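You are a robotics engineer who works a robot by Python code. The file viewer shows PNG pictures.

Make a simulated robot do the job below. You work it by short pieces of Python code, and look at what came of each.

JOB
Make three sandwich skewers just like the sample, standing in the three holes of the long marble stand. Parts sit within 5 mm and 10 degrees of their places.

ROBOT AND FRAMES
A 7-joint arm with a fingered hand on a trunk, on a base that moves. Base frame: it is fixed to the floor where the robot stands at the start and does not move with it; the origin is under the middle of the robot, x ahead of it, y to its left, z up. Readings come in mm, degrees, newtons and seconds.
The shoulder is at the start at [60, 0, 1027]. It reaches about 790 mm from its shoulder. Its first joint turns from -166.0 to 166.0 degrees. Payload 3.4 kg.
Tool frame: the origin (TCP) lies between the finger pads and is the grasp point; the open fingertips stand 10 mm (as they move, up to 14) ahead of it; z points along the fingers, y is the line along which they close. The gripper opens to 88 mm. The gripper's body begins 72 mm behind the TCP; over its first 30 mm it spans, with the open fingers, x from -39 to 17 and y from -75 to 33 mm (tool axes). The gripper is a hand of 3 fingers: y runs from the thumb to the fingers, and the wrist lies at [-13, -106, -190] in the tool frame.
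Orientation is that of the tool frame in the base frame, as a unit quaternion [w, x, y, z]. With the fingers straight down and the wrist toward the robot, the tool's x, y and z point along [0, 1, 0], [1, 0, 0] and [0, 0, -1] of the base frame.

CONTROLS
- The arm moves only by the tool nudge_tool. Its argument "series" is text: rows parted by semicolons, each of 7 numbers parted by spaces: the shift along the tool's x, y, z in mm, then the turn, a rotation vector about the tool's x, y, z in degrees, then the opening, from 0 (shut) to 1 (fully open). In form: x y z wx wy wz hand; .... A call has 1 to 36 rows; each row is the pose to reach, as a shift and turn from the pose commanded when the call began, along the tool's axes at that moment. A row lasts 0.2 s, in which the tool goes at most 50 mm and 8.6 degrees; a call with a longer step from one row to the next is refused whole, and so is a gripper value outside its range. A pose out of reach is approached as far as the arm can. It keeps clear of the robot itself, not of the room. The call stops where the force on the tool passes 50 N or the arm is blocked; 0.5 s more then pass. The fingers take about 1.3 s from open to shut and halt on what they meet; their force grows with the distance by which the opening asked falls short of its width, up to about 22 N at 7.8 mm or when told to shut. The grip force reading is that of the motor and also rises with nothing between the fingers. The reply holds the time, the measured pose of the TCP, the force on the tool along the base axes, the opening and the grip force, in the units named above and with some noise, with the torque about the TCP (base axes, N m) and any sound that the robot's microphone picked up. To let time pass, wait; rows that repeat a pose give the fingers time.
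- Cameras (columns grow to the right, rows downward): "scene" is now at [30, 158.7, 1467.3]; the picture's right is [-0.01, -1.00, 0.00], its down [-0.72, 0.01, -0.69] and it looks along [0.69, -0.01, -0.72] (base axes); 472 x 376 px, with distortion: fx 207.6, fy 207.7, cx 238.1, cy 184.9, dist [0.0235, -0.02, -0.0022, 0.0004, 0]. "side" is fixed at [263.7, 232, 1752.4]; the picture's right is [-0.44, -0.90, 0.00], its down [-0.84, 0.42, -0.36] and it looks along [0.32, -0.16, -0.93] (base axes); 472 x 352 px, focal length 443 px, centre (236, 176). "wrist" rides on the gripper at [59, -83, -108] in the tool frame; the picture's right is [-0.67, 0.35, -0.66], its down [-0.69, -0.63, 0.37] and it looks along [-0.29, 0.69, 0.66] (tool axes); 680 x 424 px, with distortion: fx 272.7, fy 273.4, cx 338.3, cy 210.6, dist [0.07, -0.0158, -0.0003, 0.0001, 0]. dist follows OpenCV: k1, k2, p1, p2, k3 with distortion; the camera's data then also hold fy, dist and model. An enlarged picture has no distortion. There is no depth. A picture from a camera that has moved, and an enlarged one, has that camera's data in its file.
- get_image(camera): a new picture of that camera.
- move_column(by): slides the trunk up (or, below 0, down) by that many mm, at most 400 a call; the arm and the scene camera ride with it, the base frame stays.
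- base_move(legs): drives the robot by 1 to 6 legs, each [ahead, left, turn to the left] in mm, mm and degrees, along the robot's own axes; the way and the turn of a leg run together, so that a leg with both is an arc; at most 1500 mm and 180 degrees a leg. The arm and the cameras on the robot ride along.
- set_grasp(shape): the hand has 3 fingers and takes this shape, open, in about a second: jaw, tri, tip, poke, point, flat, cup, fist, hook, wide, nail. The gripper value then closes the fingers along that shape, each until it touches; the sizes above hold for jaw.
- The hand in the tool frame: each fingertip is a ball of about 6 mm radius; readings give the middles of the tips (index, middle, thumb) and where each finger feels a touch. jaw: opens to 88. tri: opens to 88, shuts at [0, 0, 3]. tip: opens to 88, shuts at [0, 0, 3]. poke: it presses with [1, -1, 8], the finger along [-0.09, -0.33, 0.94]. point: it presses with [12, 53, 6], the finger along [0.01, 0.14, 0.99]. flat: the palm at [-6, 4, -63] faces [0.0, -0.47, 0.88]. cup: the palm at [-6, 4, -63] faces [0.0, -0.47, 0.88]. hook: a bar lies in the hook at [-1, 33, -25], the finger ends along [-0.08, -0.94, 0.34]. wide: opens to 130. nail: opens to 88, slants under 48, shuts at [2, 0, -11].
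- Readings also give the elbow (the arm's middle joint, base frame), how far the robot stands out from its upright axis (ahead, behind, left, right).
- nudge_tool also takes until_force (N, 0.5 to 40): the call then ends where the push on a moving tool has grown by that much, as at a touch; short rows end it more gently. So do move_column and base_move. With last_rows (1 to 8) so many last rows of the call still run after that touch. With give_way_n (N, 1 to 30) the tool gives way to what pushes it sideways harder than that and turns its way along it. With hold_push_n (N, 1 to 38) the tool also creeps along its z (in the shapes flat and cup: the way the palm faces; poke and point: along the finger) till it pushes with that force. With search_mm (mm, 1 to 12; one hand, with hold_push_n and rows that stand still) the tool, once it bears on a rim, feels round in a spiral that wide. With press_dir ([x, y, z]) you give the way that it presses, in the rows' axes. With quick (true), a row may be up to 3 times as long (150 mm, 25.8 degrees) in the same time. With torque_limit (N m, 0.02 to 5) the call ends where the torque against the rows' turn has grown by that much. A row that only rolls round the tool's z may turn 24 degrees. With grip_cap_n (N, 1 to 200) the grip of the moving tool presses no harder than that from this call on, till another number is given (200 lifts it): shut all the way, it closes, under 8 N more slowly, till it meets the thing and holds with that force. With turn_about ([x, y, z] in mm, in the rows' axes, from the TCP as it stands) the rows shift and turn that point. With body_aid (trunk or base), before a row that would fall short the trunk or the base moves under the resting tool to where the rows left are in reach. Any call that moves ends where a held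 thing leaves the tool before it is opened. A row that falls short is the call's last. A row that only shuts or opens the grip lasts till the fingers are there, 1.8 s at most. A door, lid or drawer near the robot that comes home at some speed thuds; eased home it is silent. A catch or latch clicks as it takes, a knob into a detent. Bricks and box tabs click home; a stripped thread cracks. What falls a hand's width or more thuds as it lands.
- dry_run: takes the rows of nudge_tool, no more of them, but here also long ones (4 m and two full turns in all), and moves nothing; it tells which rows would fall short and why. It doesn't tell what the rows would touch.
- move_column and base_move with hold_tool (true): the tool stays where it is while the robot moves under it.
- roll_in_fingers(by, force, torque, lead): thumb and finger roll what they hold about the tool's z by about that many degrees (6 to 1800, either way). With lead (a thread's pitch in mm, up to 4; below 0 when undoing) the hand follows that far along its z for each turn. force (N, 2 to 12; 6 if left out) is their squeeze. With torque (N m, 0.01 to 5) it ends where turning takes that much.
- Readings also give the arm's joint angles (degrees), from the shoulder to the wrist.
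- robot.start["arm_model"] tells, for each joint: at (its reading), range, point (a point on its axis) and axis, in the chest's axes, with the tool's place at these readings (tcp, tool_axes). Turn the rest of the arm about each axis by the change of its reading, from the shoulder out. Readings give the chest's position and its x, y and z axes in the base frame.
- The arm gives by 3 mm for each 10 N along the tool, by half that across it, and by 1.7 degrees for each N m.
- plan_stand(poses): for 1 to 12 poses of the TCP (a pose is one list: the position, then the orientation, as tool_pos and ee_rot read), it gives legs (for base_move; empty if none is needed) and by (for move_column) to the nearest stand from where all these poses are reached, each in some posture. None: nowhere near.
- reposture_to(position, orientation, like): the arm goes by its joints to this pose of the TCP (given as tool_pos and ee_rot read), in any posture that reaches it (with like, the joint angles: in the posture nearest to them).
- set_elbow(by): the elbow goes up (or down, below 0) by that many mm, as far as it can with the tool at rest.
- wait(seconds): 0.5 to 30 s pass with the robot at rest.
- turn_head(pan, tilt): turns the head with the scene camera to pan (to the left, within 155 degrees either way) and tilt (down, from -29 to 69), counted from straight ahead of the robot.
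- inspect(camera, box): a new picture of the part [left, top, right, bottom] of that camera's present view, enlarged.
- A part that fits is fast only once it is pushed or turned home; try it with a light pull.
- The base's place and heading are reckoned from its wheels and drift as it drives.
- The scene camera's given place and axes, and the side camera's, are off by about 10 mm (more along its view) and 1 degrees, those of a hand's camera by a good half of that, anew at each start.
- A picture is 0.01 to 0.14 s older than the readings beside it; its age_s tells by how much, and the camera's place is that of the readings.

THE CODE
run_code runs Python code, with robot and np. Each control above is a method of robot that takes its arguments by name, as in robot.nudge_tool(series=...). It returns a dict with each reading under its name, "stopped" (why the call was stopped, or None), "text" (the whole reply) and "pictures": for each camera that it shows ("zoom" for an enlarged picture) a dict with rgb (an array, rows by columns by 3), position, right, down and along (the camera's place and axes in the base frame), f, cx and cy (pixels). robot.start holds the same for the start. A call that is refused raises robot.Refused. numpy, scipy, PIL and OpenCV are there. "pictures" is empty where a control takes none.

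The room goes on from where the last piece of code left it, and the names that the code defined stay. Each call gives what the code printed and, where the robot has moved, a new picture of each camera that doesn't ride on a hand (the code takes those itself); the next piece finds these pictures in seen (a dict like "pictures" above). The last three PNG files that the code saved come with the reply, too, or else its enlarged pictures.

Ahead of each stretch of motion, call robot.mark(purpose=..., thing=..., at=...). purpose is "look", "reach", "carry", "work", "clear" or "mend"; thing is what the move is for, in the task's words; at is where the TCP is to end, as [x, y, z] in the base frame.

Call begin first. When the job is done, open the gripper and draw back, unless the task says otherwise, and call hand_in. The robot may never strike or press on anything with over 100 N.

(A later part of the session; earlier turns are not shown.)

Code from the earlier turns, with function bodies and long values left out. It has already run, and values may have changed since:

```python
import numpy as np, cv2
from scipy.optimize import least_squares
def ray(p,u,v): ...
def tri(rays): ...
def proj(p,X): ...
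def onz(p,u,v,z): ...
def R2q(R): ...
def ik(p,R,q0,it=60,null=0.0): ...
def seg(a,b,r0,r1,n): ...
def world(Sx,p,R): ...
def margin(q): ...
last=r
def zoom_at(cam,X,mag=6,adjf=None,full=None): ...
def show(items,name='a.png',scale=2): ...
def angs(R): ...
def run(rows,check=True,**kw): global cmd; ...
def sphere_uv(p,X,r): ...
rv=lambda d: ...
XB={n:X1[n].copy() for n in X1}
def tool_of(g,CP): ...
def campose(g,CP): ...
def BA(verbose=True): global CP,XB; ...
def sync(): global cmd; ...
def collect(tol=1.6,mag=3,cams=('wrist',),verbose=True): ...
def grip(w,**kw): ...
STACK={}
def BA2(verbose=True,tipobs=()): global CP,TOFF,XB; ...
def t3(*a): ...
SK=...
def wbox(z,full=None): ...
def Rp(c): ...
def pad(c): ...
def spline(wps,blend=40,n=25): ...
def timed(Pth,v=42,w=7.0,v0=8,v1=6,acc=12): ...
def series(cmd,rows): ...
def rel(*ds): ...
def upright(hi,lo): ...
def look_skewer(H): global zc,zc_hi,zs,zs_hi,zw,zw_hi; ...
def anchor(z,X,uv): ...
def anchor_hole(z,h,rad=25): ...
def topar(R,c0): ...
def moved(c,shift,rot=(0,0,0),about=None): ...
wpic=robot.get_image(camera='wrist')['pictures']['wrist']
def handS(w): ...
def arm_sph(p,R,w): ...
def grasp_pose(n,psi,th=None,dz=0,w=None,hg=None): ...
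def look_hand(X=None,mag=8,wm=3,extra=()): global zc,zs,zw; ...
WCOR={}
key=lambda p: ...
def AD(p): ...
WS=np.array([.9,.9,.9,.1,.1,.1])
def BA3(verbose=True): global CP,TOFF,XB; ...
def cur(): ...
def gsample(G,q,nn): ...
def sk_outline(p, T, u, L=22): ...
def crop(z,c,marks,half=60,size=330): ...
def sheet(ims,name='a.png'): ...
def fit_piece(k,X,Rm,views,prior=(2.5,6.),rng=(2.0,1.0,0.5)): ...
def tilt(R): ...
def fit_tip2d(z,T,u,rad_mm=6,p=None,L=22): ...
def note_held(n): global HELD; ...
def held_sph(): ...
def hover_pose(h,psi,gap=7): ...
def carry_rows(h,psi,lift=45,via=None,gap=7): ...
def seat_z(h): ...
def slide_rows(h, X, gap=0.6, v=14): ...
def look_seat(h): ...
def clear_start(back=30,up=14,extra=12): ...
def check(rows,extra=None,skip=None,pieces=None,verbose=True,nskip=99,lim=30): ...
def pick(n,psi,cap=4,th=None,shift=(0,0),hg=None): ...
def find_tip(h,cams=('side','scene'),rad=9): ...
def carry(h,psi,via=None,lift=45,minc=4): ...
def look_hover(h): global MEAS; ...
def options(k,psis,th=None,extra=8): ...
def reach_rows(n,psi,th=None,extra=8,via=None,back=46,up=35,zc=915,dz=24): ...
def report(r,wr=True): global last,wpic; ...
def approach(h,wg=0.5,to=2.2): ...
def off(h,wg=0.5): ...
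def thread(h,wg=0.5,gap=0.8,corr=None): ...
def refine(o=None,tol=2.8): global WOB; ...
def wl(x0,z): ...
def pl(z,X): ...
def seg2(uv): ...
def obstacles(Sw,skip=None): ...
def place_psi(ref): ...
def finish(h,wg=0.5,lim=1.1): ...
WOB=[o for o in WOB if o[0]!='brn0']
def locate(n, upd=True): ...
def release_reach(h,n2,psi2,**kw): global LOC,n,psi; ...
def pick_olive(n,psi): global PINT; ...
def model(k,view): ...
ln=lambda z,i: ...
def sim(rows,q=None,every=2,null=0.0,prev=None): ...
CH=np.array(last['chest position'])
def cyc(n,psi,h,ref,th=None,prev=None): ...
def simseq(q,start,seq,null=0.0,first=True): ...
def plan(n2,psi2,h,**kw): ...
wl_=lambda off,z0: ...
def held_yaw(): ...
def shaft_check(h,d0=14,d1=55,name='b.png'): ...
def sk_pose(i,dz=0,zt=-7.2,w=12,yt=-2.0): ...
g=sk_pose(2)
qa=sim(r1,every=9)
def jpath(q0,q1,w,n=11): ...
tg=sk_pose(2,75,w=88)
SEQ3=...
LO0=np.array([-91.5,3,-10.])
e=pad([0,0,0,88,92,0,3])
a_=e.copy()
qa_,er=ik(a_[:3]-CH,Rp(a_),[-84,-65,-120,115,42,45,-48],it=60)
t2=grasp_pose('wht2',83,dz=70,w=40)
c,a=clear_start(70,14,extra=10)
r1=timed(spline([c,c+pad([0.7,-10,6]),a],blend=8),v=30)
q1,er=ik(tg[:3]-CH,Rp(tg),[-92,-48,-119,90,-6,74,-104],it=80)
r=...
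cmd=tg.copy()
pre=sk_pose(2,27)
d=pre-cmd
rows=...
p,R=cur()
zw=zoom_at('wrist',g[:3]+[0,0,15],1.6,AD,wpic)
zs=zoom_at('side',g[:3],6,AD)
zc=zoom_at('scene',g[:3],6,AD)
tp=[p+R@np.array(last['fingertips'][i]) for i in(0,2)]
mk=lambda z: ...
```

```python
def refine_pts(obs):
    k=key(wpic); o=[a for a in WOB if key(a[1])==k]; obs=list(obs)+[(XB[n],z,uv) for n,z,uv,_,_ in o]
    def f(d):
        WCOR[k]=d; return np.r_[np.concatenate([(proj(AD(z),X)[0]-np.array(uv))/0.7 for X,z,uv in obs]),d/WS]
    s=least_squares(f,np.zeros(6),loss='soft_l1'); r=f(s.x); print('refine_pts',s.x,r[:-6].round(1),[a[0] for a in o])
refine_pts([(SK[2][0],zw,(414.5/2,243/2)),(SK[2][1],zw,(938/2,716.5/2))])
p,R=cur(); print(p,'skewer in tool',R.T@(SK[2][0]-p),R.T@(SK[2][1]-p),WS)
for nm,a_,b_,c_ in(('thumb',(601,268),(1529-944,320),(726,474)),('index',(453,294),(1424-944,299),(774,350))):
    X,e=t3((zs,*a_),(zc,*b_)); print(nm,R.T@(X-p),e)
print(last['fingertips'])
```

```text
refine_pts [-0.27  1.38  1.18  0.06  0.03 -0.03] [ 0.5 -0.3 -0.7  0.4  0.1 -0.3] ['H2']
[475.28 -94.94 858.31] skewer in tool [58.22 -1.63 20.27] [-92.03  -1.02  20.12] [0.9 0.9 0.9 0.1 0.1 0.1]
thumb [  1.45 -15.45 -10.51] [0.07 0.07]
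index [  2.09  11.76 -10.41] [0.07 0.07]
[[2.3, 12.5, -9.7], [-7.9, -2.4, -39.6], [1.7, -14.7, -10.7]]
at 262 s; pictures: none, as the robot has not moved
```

```python
sync(); g=sk_pose(2,zt=-7.2,yt=-2.2); d=g-cmd; print(d)
rows=np.array([cmd+d*np.array([a,a,b,a,a,a,a]) for a,b in((.5,.17),(.9,.35),(1,.53),(1,.7),(1,.85),(1,.96),(1,1),(1,1))])
r=run(rows,until_force=3); assert r['stopped'] is None
p,R=cur(); print('skewer in tool',R.T@(SK[2][0]-p),R.T@(SK[2][1]-p))
r=grip(0,grip_cap_n=4.5)
tl=[l for l in r['text'].split('\n') if l.startswith('touch')]
assert tl and tl[0].count('[')>=3
robot.mark(purpose='carry',thing='skewer',at=[513.0,105.0,921.0])
run(rel([0,0,1.5],[0,0,4],[0,0,8],[0,0,12],[0,0,15],[0,0,16])); refine()
p,R=cur(); Xm=p+R@[-18,0,-7]
zw=zoom_at('wrist',p+R@[0,0,-7],1.6,AD,wpic); zs=zoom_at('side',Xm,4,AD); zc=zoom_at('scene',Xm,5,AD)
show([(zw,[])],'a.png'); show([(z,[]) for z in(zs,zc)],'b.png')
```

```text
[ -0.59   1.   -27.41   0.     0.     0.     0.  ]
stop: None t 264.2 pos [474.  -94.5 831.4] err [-0.7  -0.56  0.5 ] [162.9   0.    0. ] F [-0.7, 0.2, 0.1] w 12.5 gf 0.1 tips [2.7, 12.2, -10.0] [2.5, -13.0, -12.8] q [ -93.  -59. -121.   91.  -15.   67. -104.] elb z 1143.5
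skewer in tool [57.41 -2.4  -7.02] [-92.85  -1.88  -7.17]
stop: None t 265.5 pos [473.9 -94.4 831.4] err [-0.8  -0.46  0.5 ] [162.9   0.    0. ] F [0.3, -0.3, 0.8] w 0.2 gf 4.3 tips [3.9, 4.0, -10.0] [2.3, -7.6, -11.5] q [ -93.  -59. -121.   91.  -15.   67. -104.] elb z 1143.5
  >> touch: [[0.5, -0.3, -5.6], -, [-0.2, -4.0, -6.8]]
stop: None t 267.1 pos [474.7 -92.6 847.2] err [0.   1.34 0.3 ] [162.9   0.    0. ] F [-0.5, 0.0, -0.4] w 0.2 gf 4.4 tips [2.8, 4.7, -9.1] [2.3, -7.6, -11.5] q [ -92.  -58. -120.   91.  -14.   68. -104.] elb z 1150.6
  >> touch: [[0.0, -0.7, -6.6], -, [0.1, -3.9, -6.0]]
refine 1 landmarks [-0.61  0.11 -0.38 -0.01  0.    0.02] rms 0.11
at 267 s; pictures: scene, side, a.png, b.png
```

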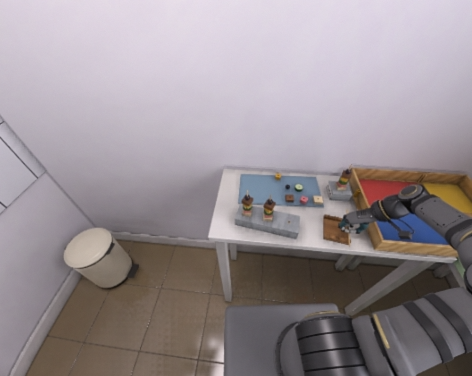

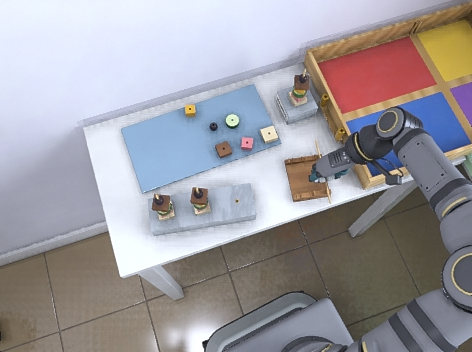

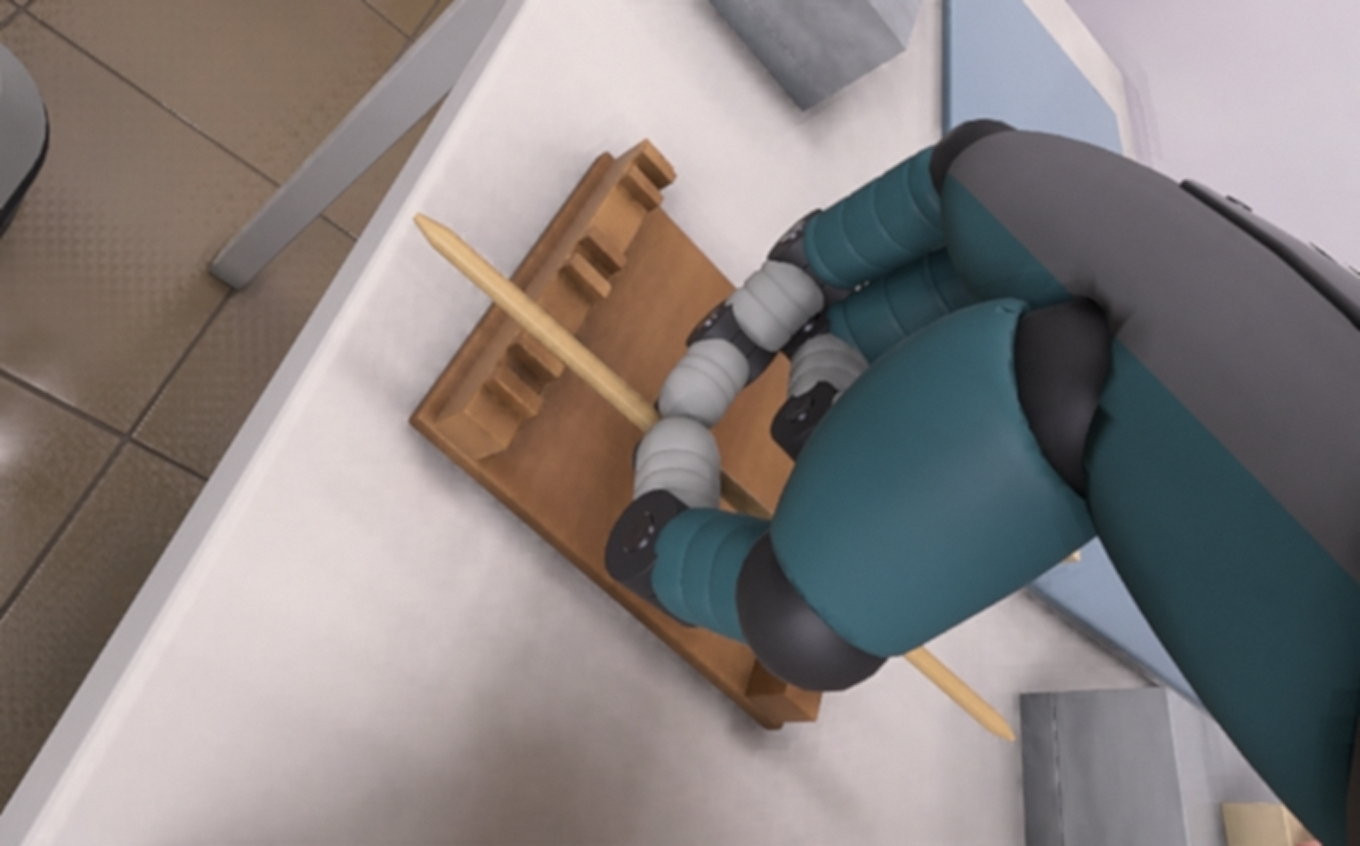

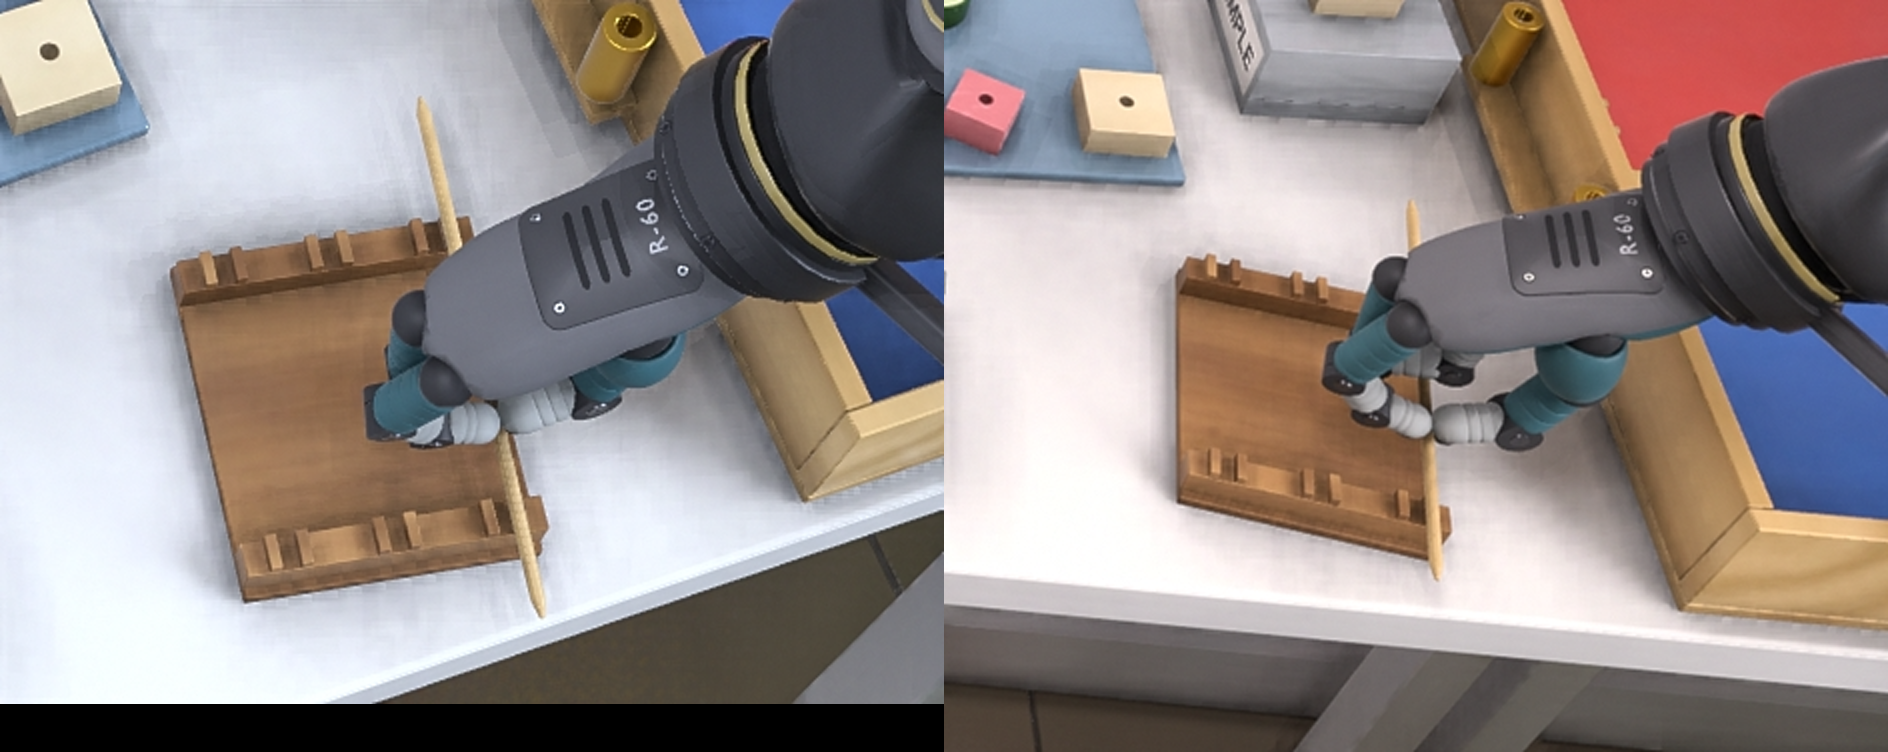

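```python
p,R=cur()
Xh,e1=t3((zs,543.5,617),(zc,1438-944,581),(zw,416,217)); Xl,e2=t3((zs,420.5,97),(zc,1411.5-944,200),(zw,1013,739))
HI=R.T@(Xh-p); LO=R.T@(Xl-p); print(HI,e1,LO,e2,np.linalg.norm(HI-LO)); th,rho=upright(HI,LO); print(th,rho)
SKW=np.array(seg(HI,LO,2.5,2.5,16)); sync()
for ps in (70,77,85,95):
    e=pad([0,0,0,ps,min(th,93),0,rho]); e[:3]=XB['H2']+[0,0,10]-Rp(e)@LO; c=cmd.copy()
    rows=timed(spline([c,pad([c[0],c[1],882,c[3],0,0,0]),pad([487,5,978,ps+26,42,0,rho/2]),e+pad([0,0,6]),e],blend=[22,60,5]),v=36,w=6.5,v0=6,acc=9)
    print(ps,e); check(rows,SKW,pieces='',lim=45); f_=e-pad([0,0,40]); print('  seated',{k:round(v) for k,v in obstacles(world(handS(4),f_[:3],Rp(f_))).items() if v<60})
    print(robot.dry_run(series=series(cmd,np.vstack([rows,[f_]])))['text'].split('\n')[0])
```

```text
[56.74 -3.1  -2.51] [0.24 0.18 0.09] [-93.36  -2.   -12.78] [0.12 0.14 0.05] 150.4483333847552
93.9134647413578 0.4193494443524262
70 [516.35 104.19 964.24  70.    93.     0.     0.42]
n 26 clear {'hand:rack': (11, 0), 'hand:tray': (41, 0), 'held:stand': (8, 25), 'held:rack': (8, 0)} | q_end [ -68.  -77. -111.  137.   65.   27.  -72.    0.] margin 7.0 max e 0.0
  seated {'stand': 43, 'table': 50, 'rack': 36, 'H1': 36}
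every row is in reach
77 [515.52 104.77 964.24  77.    93.     0.     0.42]
n 25 clear {'hand:rack': (12, 0), 'hand:tray': (41, 0), 'held:stand': (8, 24), 'held:rack': (8, 0)} | q_end [ -74.  -70. -114.  132.   59.   37.  -61.    0.] margin 14.0 max e 0.0
  seated {'stand': 43, 'table': 47, 'rack': 29, 'H1': 36}
every row is in reach
85 [514.49 105.31 964.24  85.    93.     0.     0.42]
n 24 clear {'hand:rack': (12, 0), 'hand:tray': (41, 0), 'held:stand': (8, 23), 'held:rack': (8, 0)} | q_end [ -81.  -67. -117.  125.   52.   46.  -53.    0.] margin 17.0 max e 0.0
  seated {'stand': 43, 'table': 41, 'rack': 20, 'tray': 51, 'H1': 34}
every row is in reach
95 [513.12 105.78 964.24  95.    93.     0.     0.42]
n 23 clear {'hand:rack': (12, 0), 'hand:tray': (41, 0), 'held:stand': (8, 22), 'held:rack': (8, 0)} | q_end [ -88.  -65. -120.  116.   46.   57.  -45.    0.] margin 19.0 max e 0.0
  seated {'stand': 41, 'table': 35, 'rack': 14, 'tray': 29, 'H1': 33}
every row is in reach
at 267 s; pictures: scene, side
```

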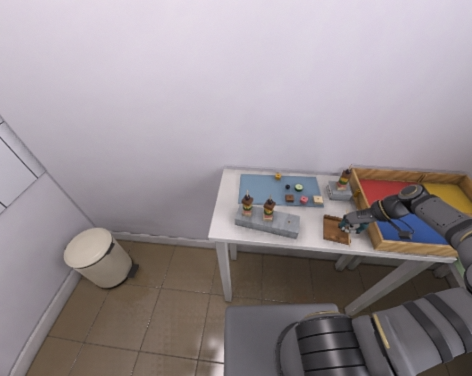

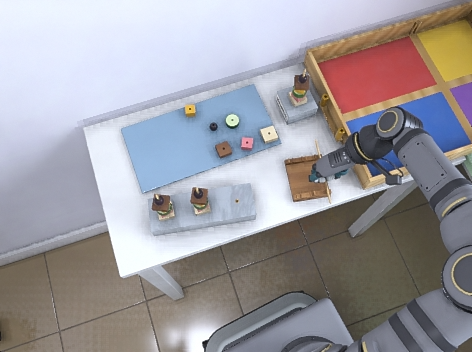

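```python
ps=78; H=XB['H2']; e=pad([0,0,0,ps,94.5,0,rho]); e[:3]=H+[0,0,8]-Rp(e)@LO; c=cmd.copy()
rows=timed(spline([c,pad([c[0],c[1],882,c[3],0,0,0]),pad([487,5,978,ps+26,42,0,rho/2]),e+pad([0,0,7]),e],blend=[22,60,5]),v=36,w=6.5,v0=6,acc=9)
w_=check(rows,SKW,pieces='',lim=45)
run(rows); refine(); look_skewer(H)
```

```text
n 25 clear {'hand:rack': (12, 0), 'hand:tray': (41, 0), 'held:stand': (6, 24), 'held:rack': (8, 0)} | q_end [ -75.  -71. -115.  130.   58.   39.  -60.    0.] margin 13.0 max e 0.0
stop: None t 272.5 pos [514.9 101.7 964.5] err [ 0.01 -0.74  2.08] [78.  94.3 -0.6] F [0.7, 0.3, -0.9] w 0.2 gf 5.0 tips [2.8, 4.7, -9.1] [2.3, -7.6, -11.5] q [ -76.  -70. -115.  130.   58.   40.  -60.] elb z 1101.8
  >> touch: [[1.9, 0.1, -6.6], -, [1.2, -3.3, -6.1]]
refine 3 landmarks [ 1.06 -0.6   0.79 -0.06 -0.04  0.04] rms 0.16
lo [511.07  97.55 870.3 ] hi [ 511.26   96.32 1020.75]
at 273 s; pictures: scene, side, a.png, b.png
```

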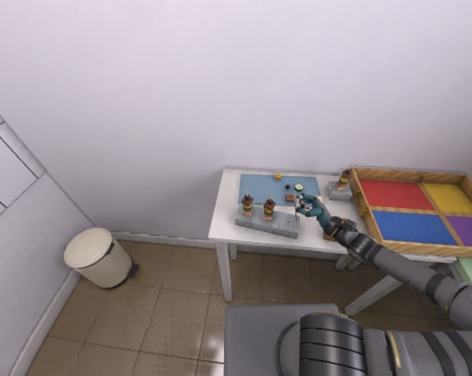

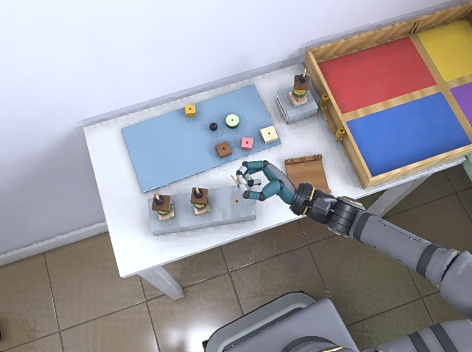

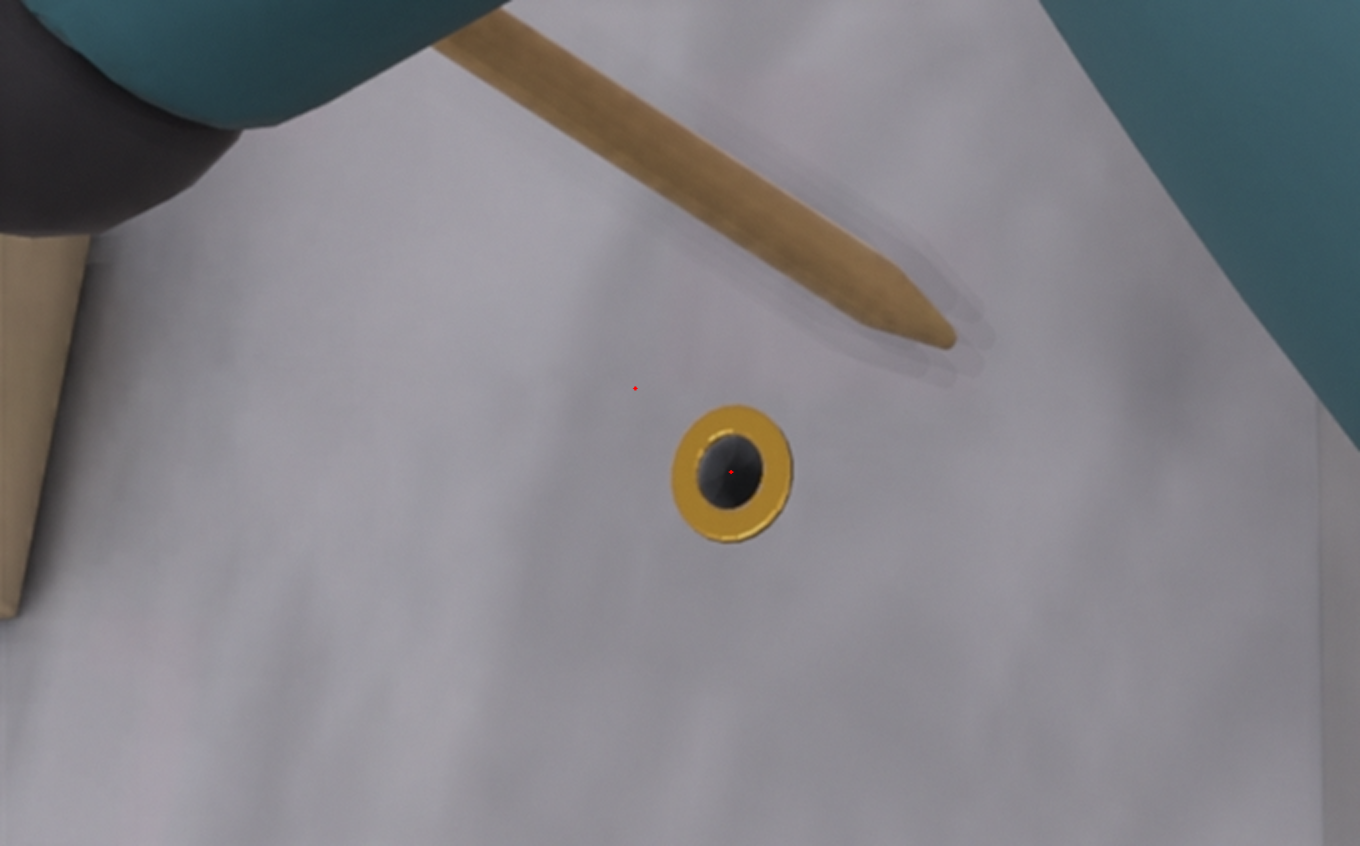

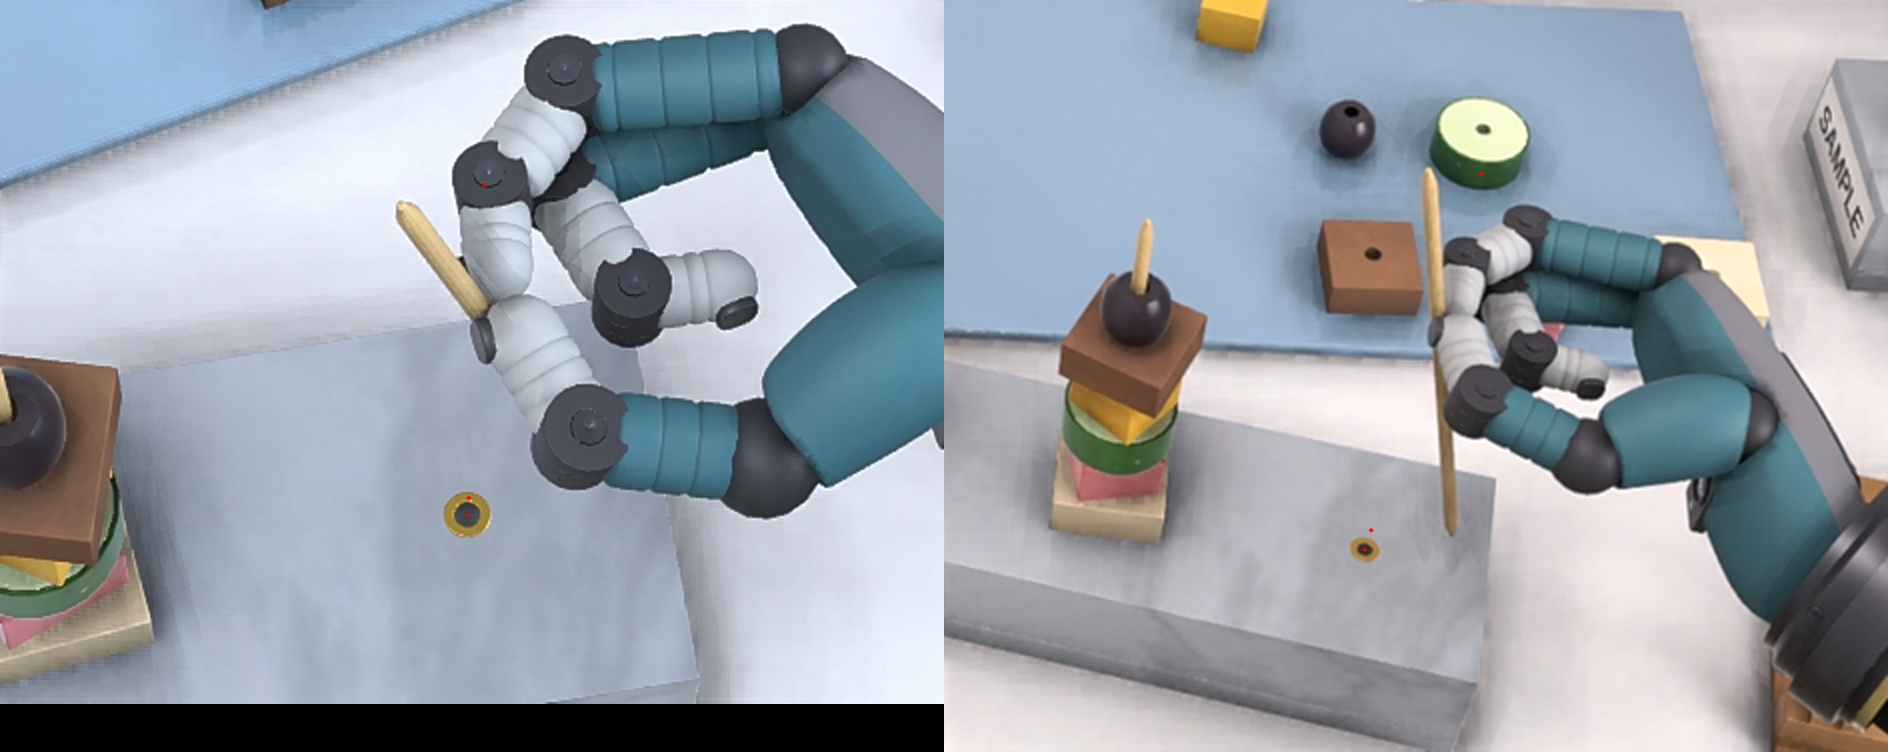

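```python
p,R=cur()
qw=anchor_hole(zw,'H2'); qs=anchor_hole(zs,'H2'); qc=anchor_hole(zc,'H2')
Xl,e1=tri([ray(qw,953/2,344/2),ray(qc,(1452.5-944)/2,535/2)]); Xh,e2=tri([ray(qs,401/2,204/2),ray(qc,(1428.5-944)/2,168.5/2)])
print(Xl,e1,Xh,e2,np.linalg.norm(Xh-Xl)); HI=R.T@(Xh-p); LO=R.T@(Xl-p); print(HI,LO,upright(HI,LO))
assert abs(np.linalg.norm(Xh-Xl)-150.3)<1.2
SKW=np.array(seg(HI,LO,2.5,2.5,16)); sync()
e=cmd.copy(); e[4]+=3.5; e[:3]=H+[0,0,2.2]-(Rp(e)@Rp(cmd).T@R)@LO; d=e-cmd; print(d)
rows=np.array([cmd+d*np.array([a_,a_,b_,a_,a_,a_,a_]) for a_,b_ in((.15,.05),(.45,.25),(.75,.5),(.93,.75),(1,.92),(1,1))])
w_=check(rows,SKW,pieces='',lim=45); assert min(v[0] for k,v in w_.items() if k[1] in('H1','rack','tray'))>12
run(rows); refine(); look_skewer(H)
```

```text
wrist anchor shift [ 0.01 -0.04 -0.01] 4.8
side anchor shift [-0.03 -0.06  0.  ] 5.8
scene anchor shift [-0.1  -0.05 -0.05] 5.3
[506.48  75.68 873.27] [np.float64(0.16185799012772673), np.float64(0.16185799012761315)] [ 514.37  108.4  1019.71] [np.float64(0.019016080969407385), np.float64(0.01901608096939102)] 150.2540666409113
[54.76 -2.52  9.84] [-88.7   -2.03 -34.84] (np.float64(107.29951224628377), np.float64(0.19658771016918894))
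[ 3.49 16.54 -9.17  0.    3.5   0.    0.  ]
n 6 clear {'hand:H1': (37, 4), 'held:stand': (0, 5), 'held:H1': (38, 5)} | q_end [ -78.  -76. -117.  131.   60.   38.  -65.    0.] margin 8.0 max e 0.0
stop: None t 274.2 pos [518.6 119.  955.1] err [-0.01 -0.01 -0.06] [78.1 97.8 -0.6] F [0.9, -1.1, -0.3] w 0.2 gf 4.1 tips [2.8, 4.7, -9.1] [0.9, -6.8, -11.8] q [ -82.  -70. -120.  130.   67.   44.  -69.] elb z 1099.2
  >> touch: [[0.9, 0.6, -6.8], -, [1.1, -2.4, -7.1]]
refine 3 landmarks [-0.35 -0.48 -0.92 -0.    0.01  0.02] rms 0.09
lo [511.33  97.68 861.94] hi [ 517.6   121.42 1010.17]
at 274 s; pictures: scene, side, a.png, b.png
```

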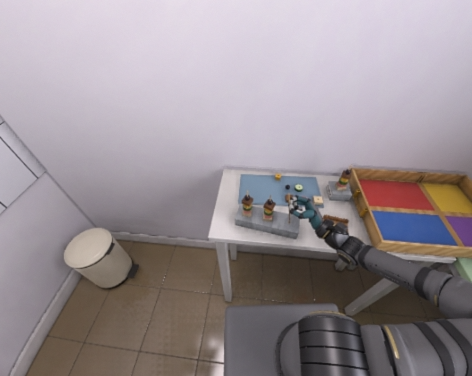

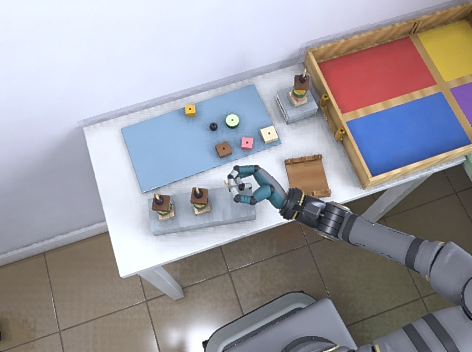

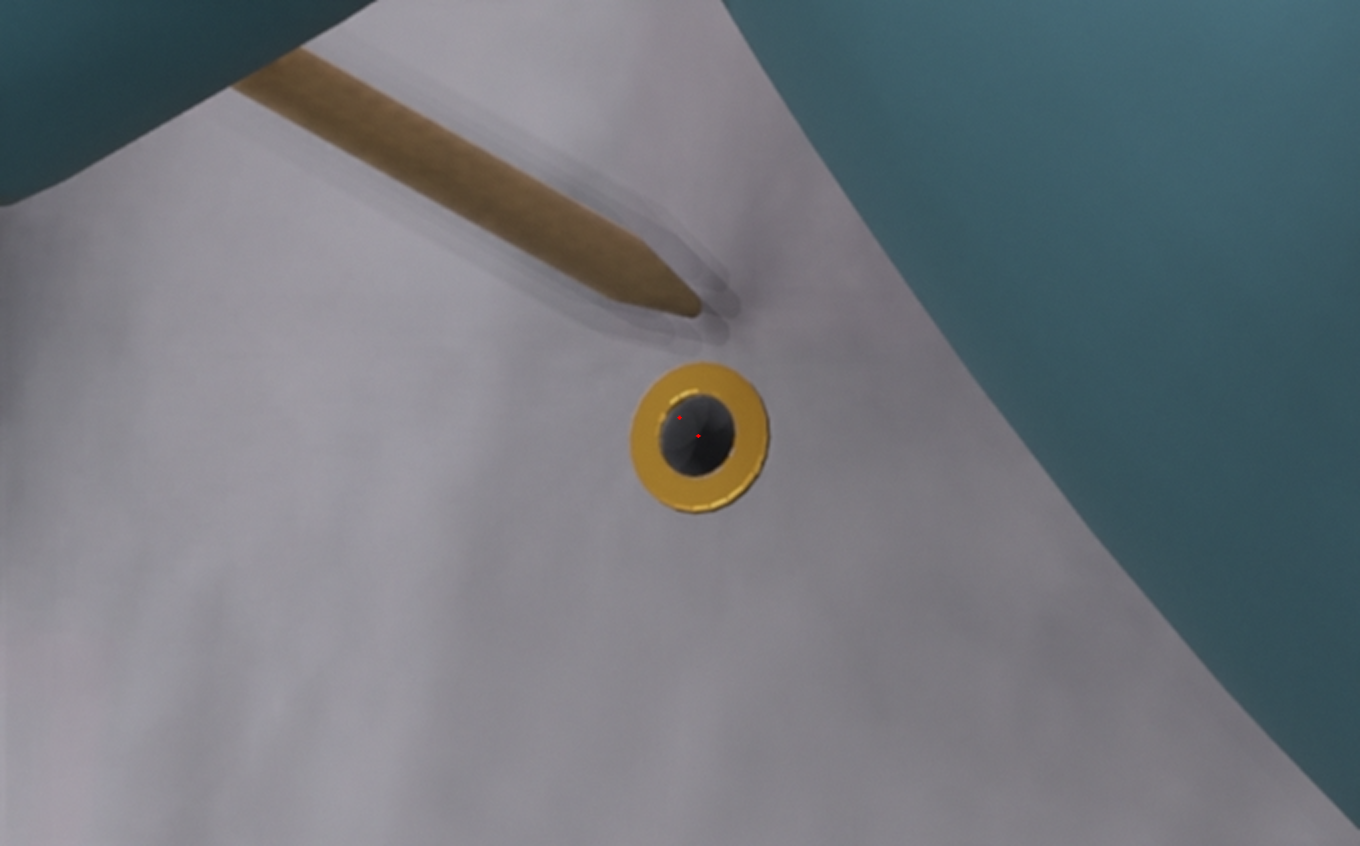

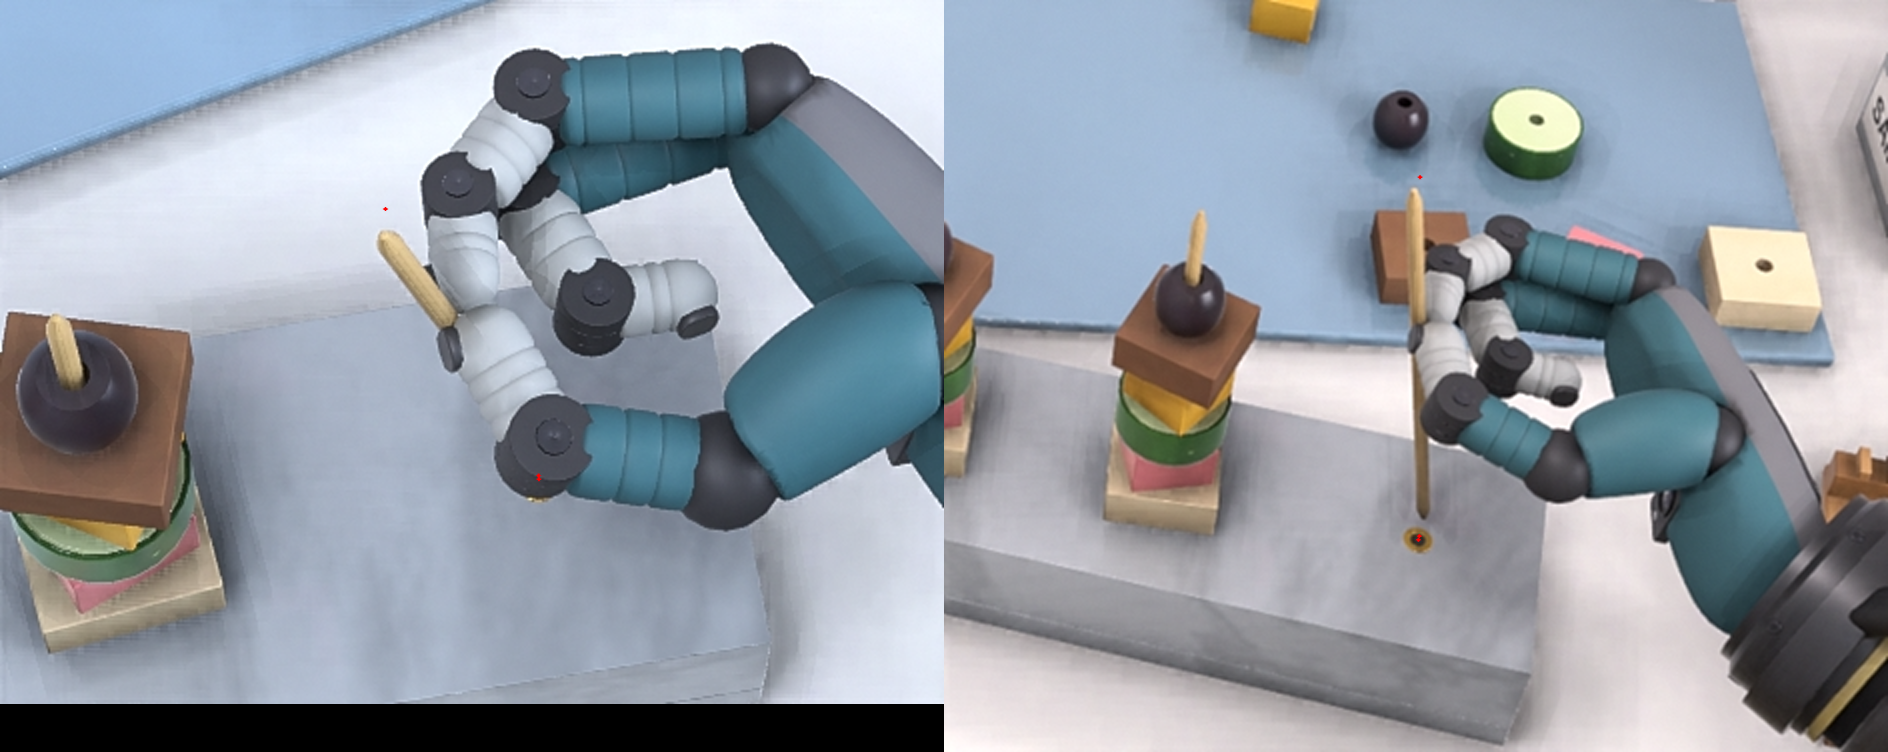

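```python
p,R=cur()
qw=anchor_hole(zw,'H2'); qc=anchor_hole(zc,'H2')
Xl,e1=tri([ray(qw,699/2,311/2),ray(qc,(1423.5-944)/2,519/2)]); Xh,e2=tri([ray(AD(zs),384/2,233/2),ray(qc,(1414-944)/2,187.5/2)])
print(Xl-H,e1,Xh-H,e2,np.linalg.norm(Xh-Xl)); HI=R.T@(Xh-p); LO=R.T@(Xl-p); print(HI,LO,upright(HI,LO))
assert abs(np.linalg.norm(Xh-Xl)-150.3)<1.2 and Xl[2]-H[2]>0.8
SKW=np.array(seg(HI,LO,2.5,2.5,16)); sync(); d=H+[0,0,2.0]-Xl; print(d)
rows=rel([*(d*[.25,.25,.4])],[*(d*[.65,.65,.8])],[*(d*[.92,.92,1])],[*d]); run(rows); refine(); look_skewer(H)
```

```text
wrist anchor shift [-0.01 -0.03 -0.02] 4.6
scene anchor shift [ 0.12 -0.12  0.12] 5.0
[ 6.06 -2.5   1.52] [np.float64(0.20529725574848662), np.float64(0.20529725574845678)] [  3.09  25.71 150.02] [np.float64(0.08958170977712186), np.float64(0.08958170977719025)] 151.1784381553388
[54.74 -6.23 11.12] [-88.51   4.23 -36.05] (np.float64(108.1788028071628), np.float64(4.172745989930476))
[-6.06  2.5   0.48]
stop: None t 275.3 pos [513.2 120.4 954. ] err [ 0.3  -0.97 -1.03] [78.  97.7 -0.6] F [-0.2, -0.3, 0.5] w 0.2 gf 4.5 tips [2.8, 4.7, -9.1] [0.9, -6.8, -11.8] q [ -81.  -70. -120.  131.   67.   43.  -70.] elb z 1101.8
  >> touch: [[1.0, 0.1, -5.4], -, [0.9, -2.9, -7.2]]
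refine 3 landmarks [ 0.37 -0.67 -1.75  0.02  0.03  0.04] rms 0.31
lo [511.74  97.92 861.45] hi [ 508.81  126.37 1009.9 ]
at 275 s; pictures: scene, side, a.png, b.png
```

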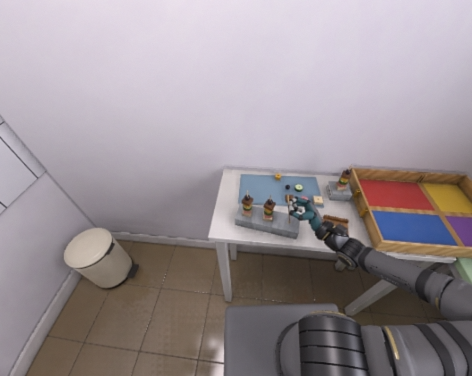

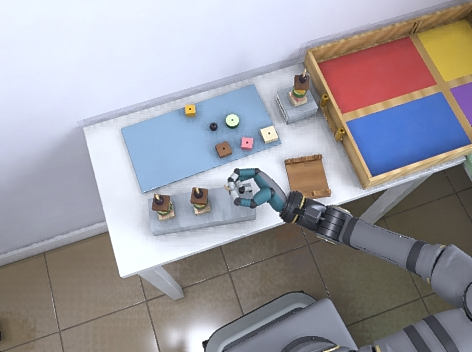

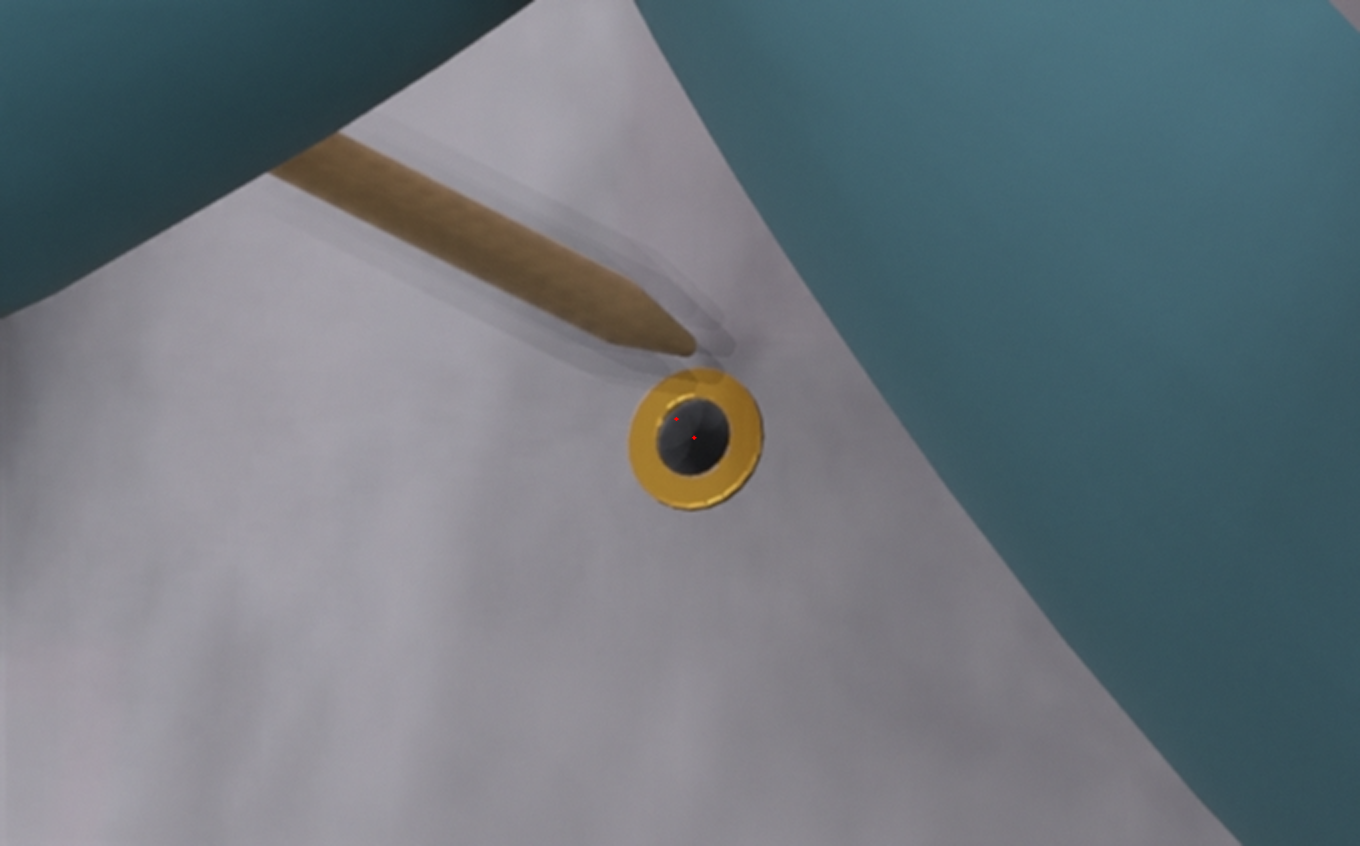

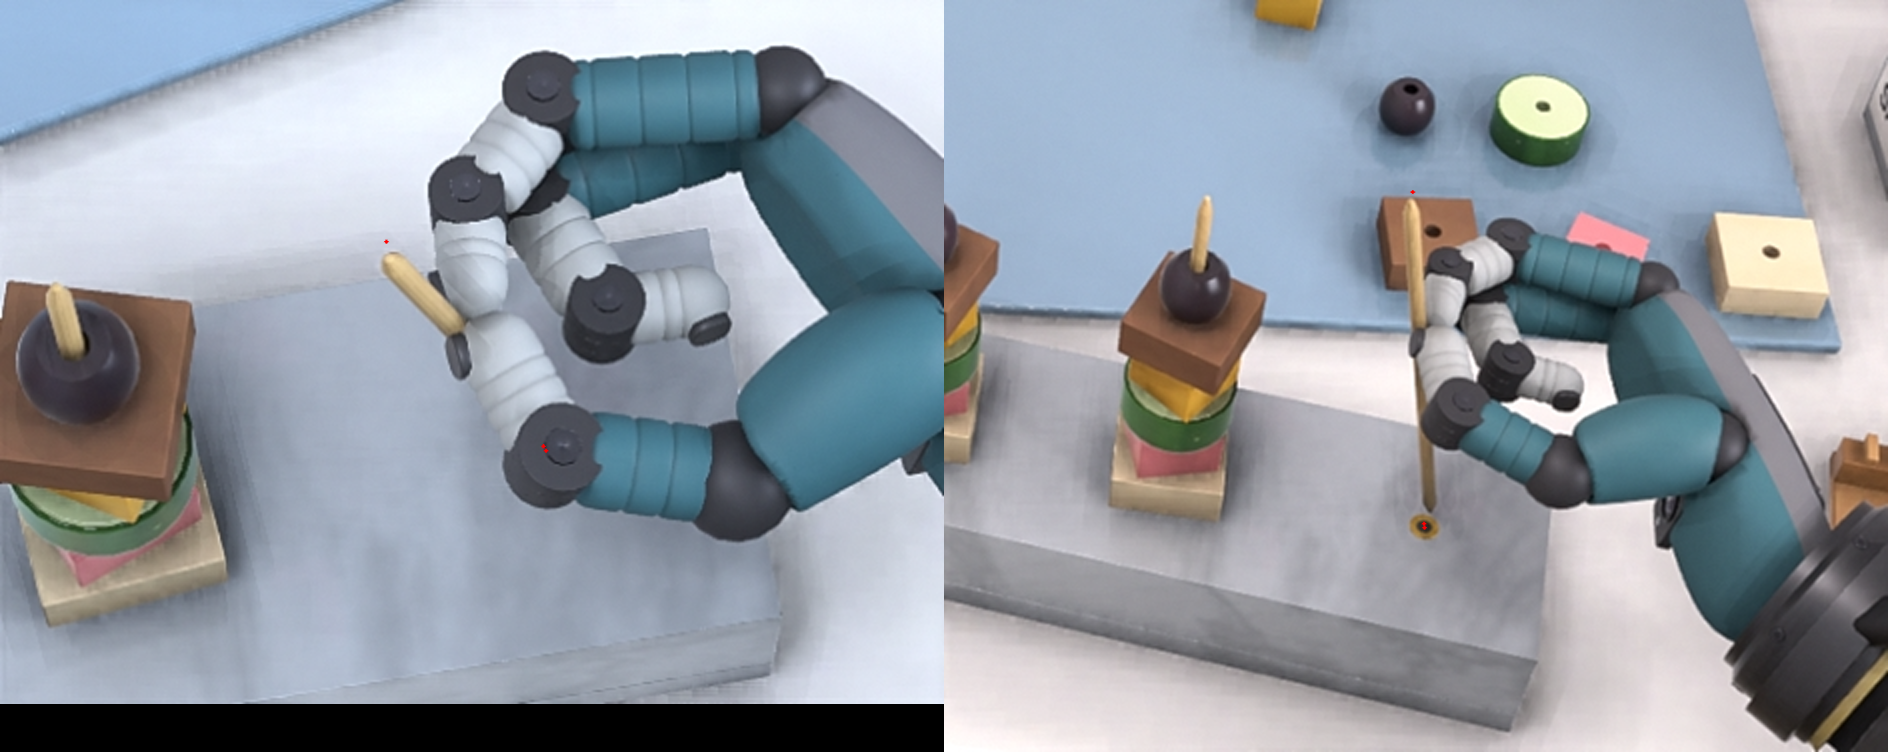

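```python
p,R=cur()
qw=anchor_hole(zw,'H2'); qc=anchor_hole(zc,'H2')
Xl,e1=tri([ray(qw,693/2,351/2),ray(qc,(1430.5-944)/2,514/2)]); Xh,e2=tri([ray(AD(zs),389/2,256/2),ray(qc,(1411-944)/2,200/2)])
print(Xl-H,e1,Xh-H,e2,np.linalg.norm(Xh-Xl)); print(R.T@(Xh-p),R.T@(Xl-p),upright(R.T@(Xh-p),R.T@(Xl-p)))
for hz in(0,1,2,3): print(hz,onz(qw,693/2,351/2,H[2]+hz)-H,onz(qc,(1430.5-944)/2,514/2,H[2]+hz)-H)
zw2=zoom_at('wrist',H+[2,0,2],12,AD,wpic); zc2=zoom_at('scene',H+[2,0,4],14,AD); zs2=zoom_at('side',p+R@[2,-2,-7],12,AD)
show([(zw2,[])],'a.png'); show([(zs2,[]),(zc2,[])],'b.png')
```

```text
wrist anchor shift [-0.02 -0.01 -0.02] 4.6
scene anchor shift [-0.2  -0.09 -0.11] 5.0
[ 3.37 -2.18  1.85] [np.float64(0.21564656341765917), np.float64(0.2156465634176739)] [ -4.08  29.14 148.28] [np.float64(0.004411905623451075), np.float64(0.004411905623447977)] 149.92792080152
[53.46 -8.03 11.04] [-87.48   7.42 -37.7 ] (np.float64(108.97075570575176), np.float64(6.253682248705899))
0 [ 5.11 -1.17  0.  ] [ 4.36 -2.68  0.  ]
1 [ 4.32 -1.7   1.  ] [ 3.69 -2.38  1.  ]
2 [ 3.53 -2.22  2.  ] [ 3.01 -2.07  2.  ]
3 [ 2.73 -2.75  3.  ] [ 2.34 -1.77  3.  ]
at 275 s; pictures: a.png, b.png
```

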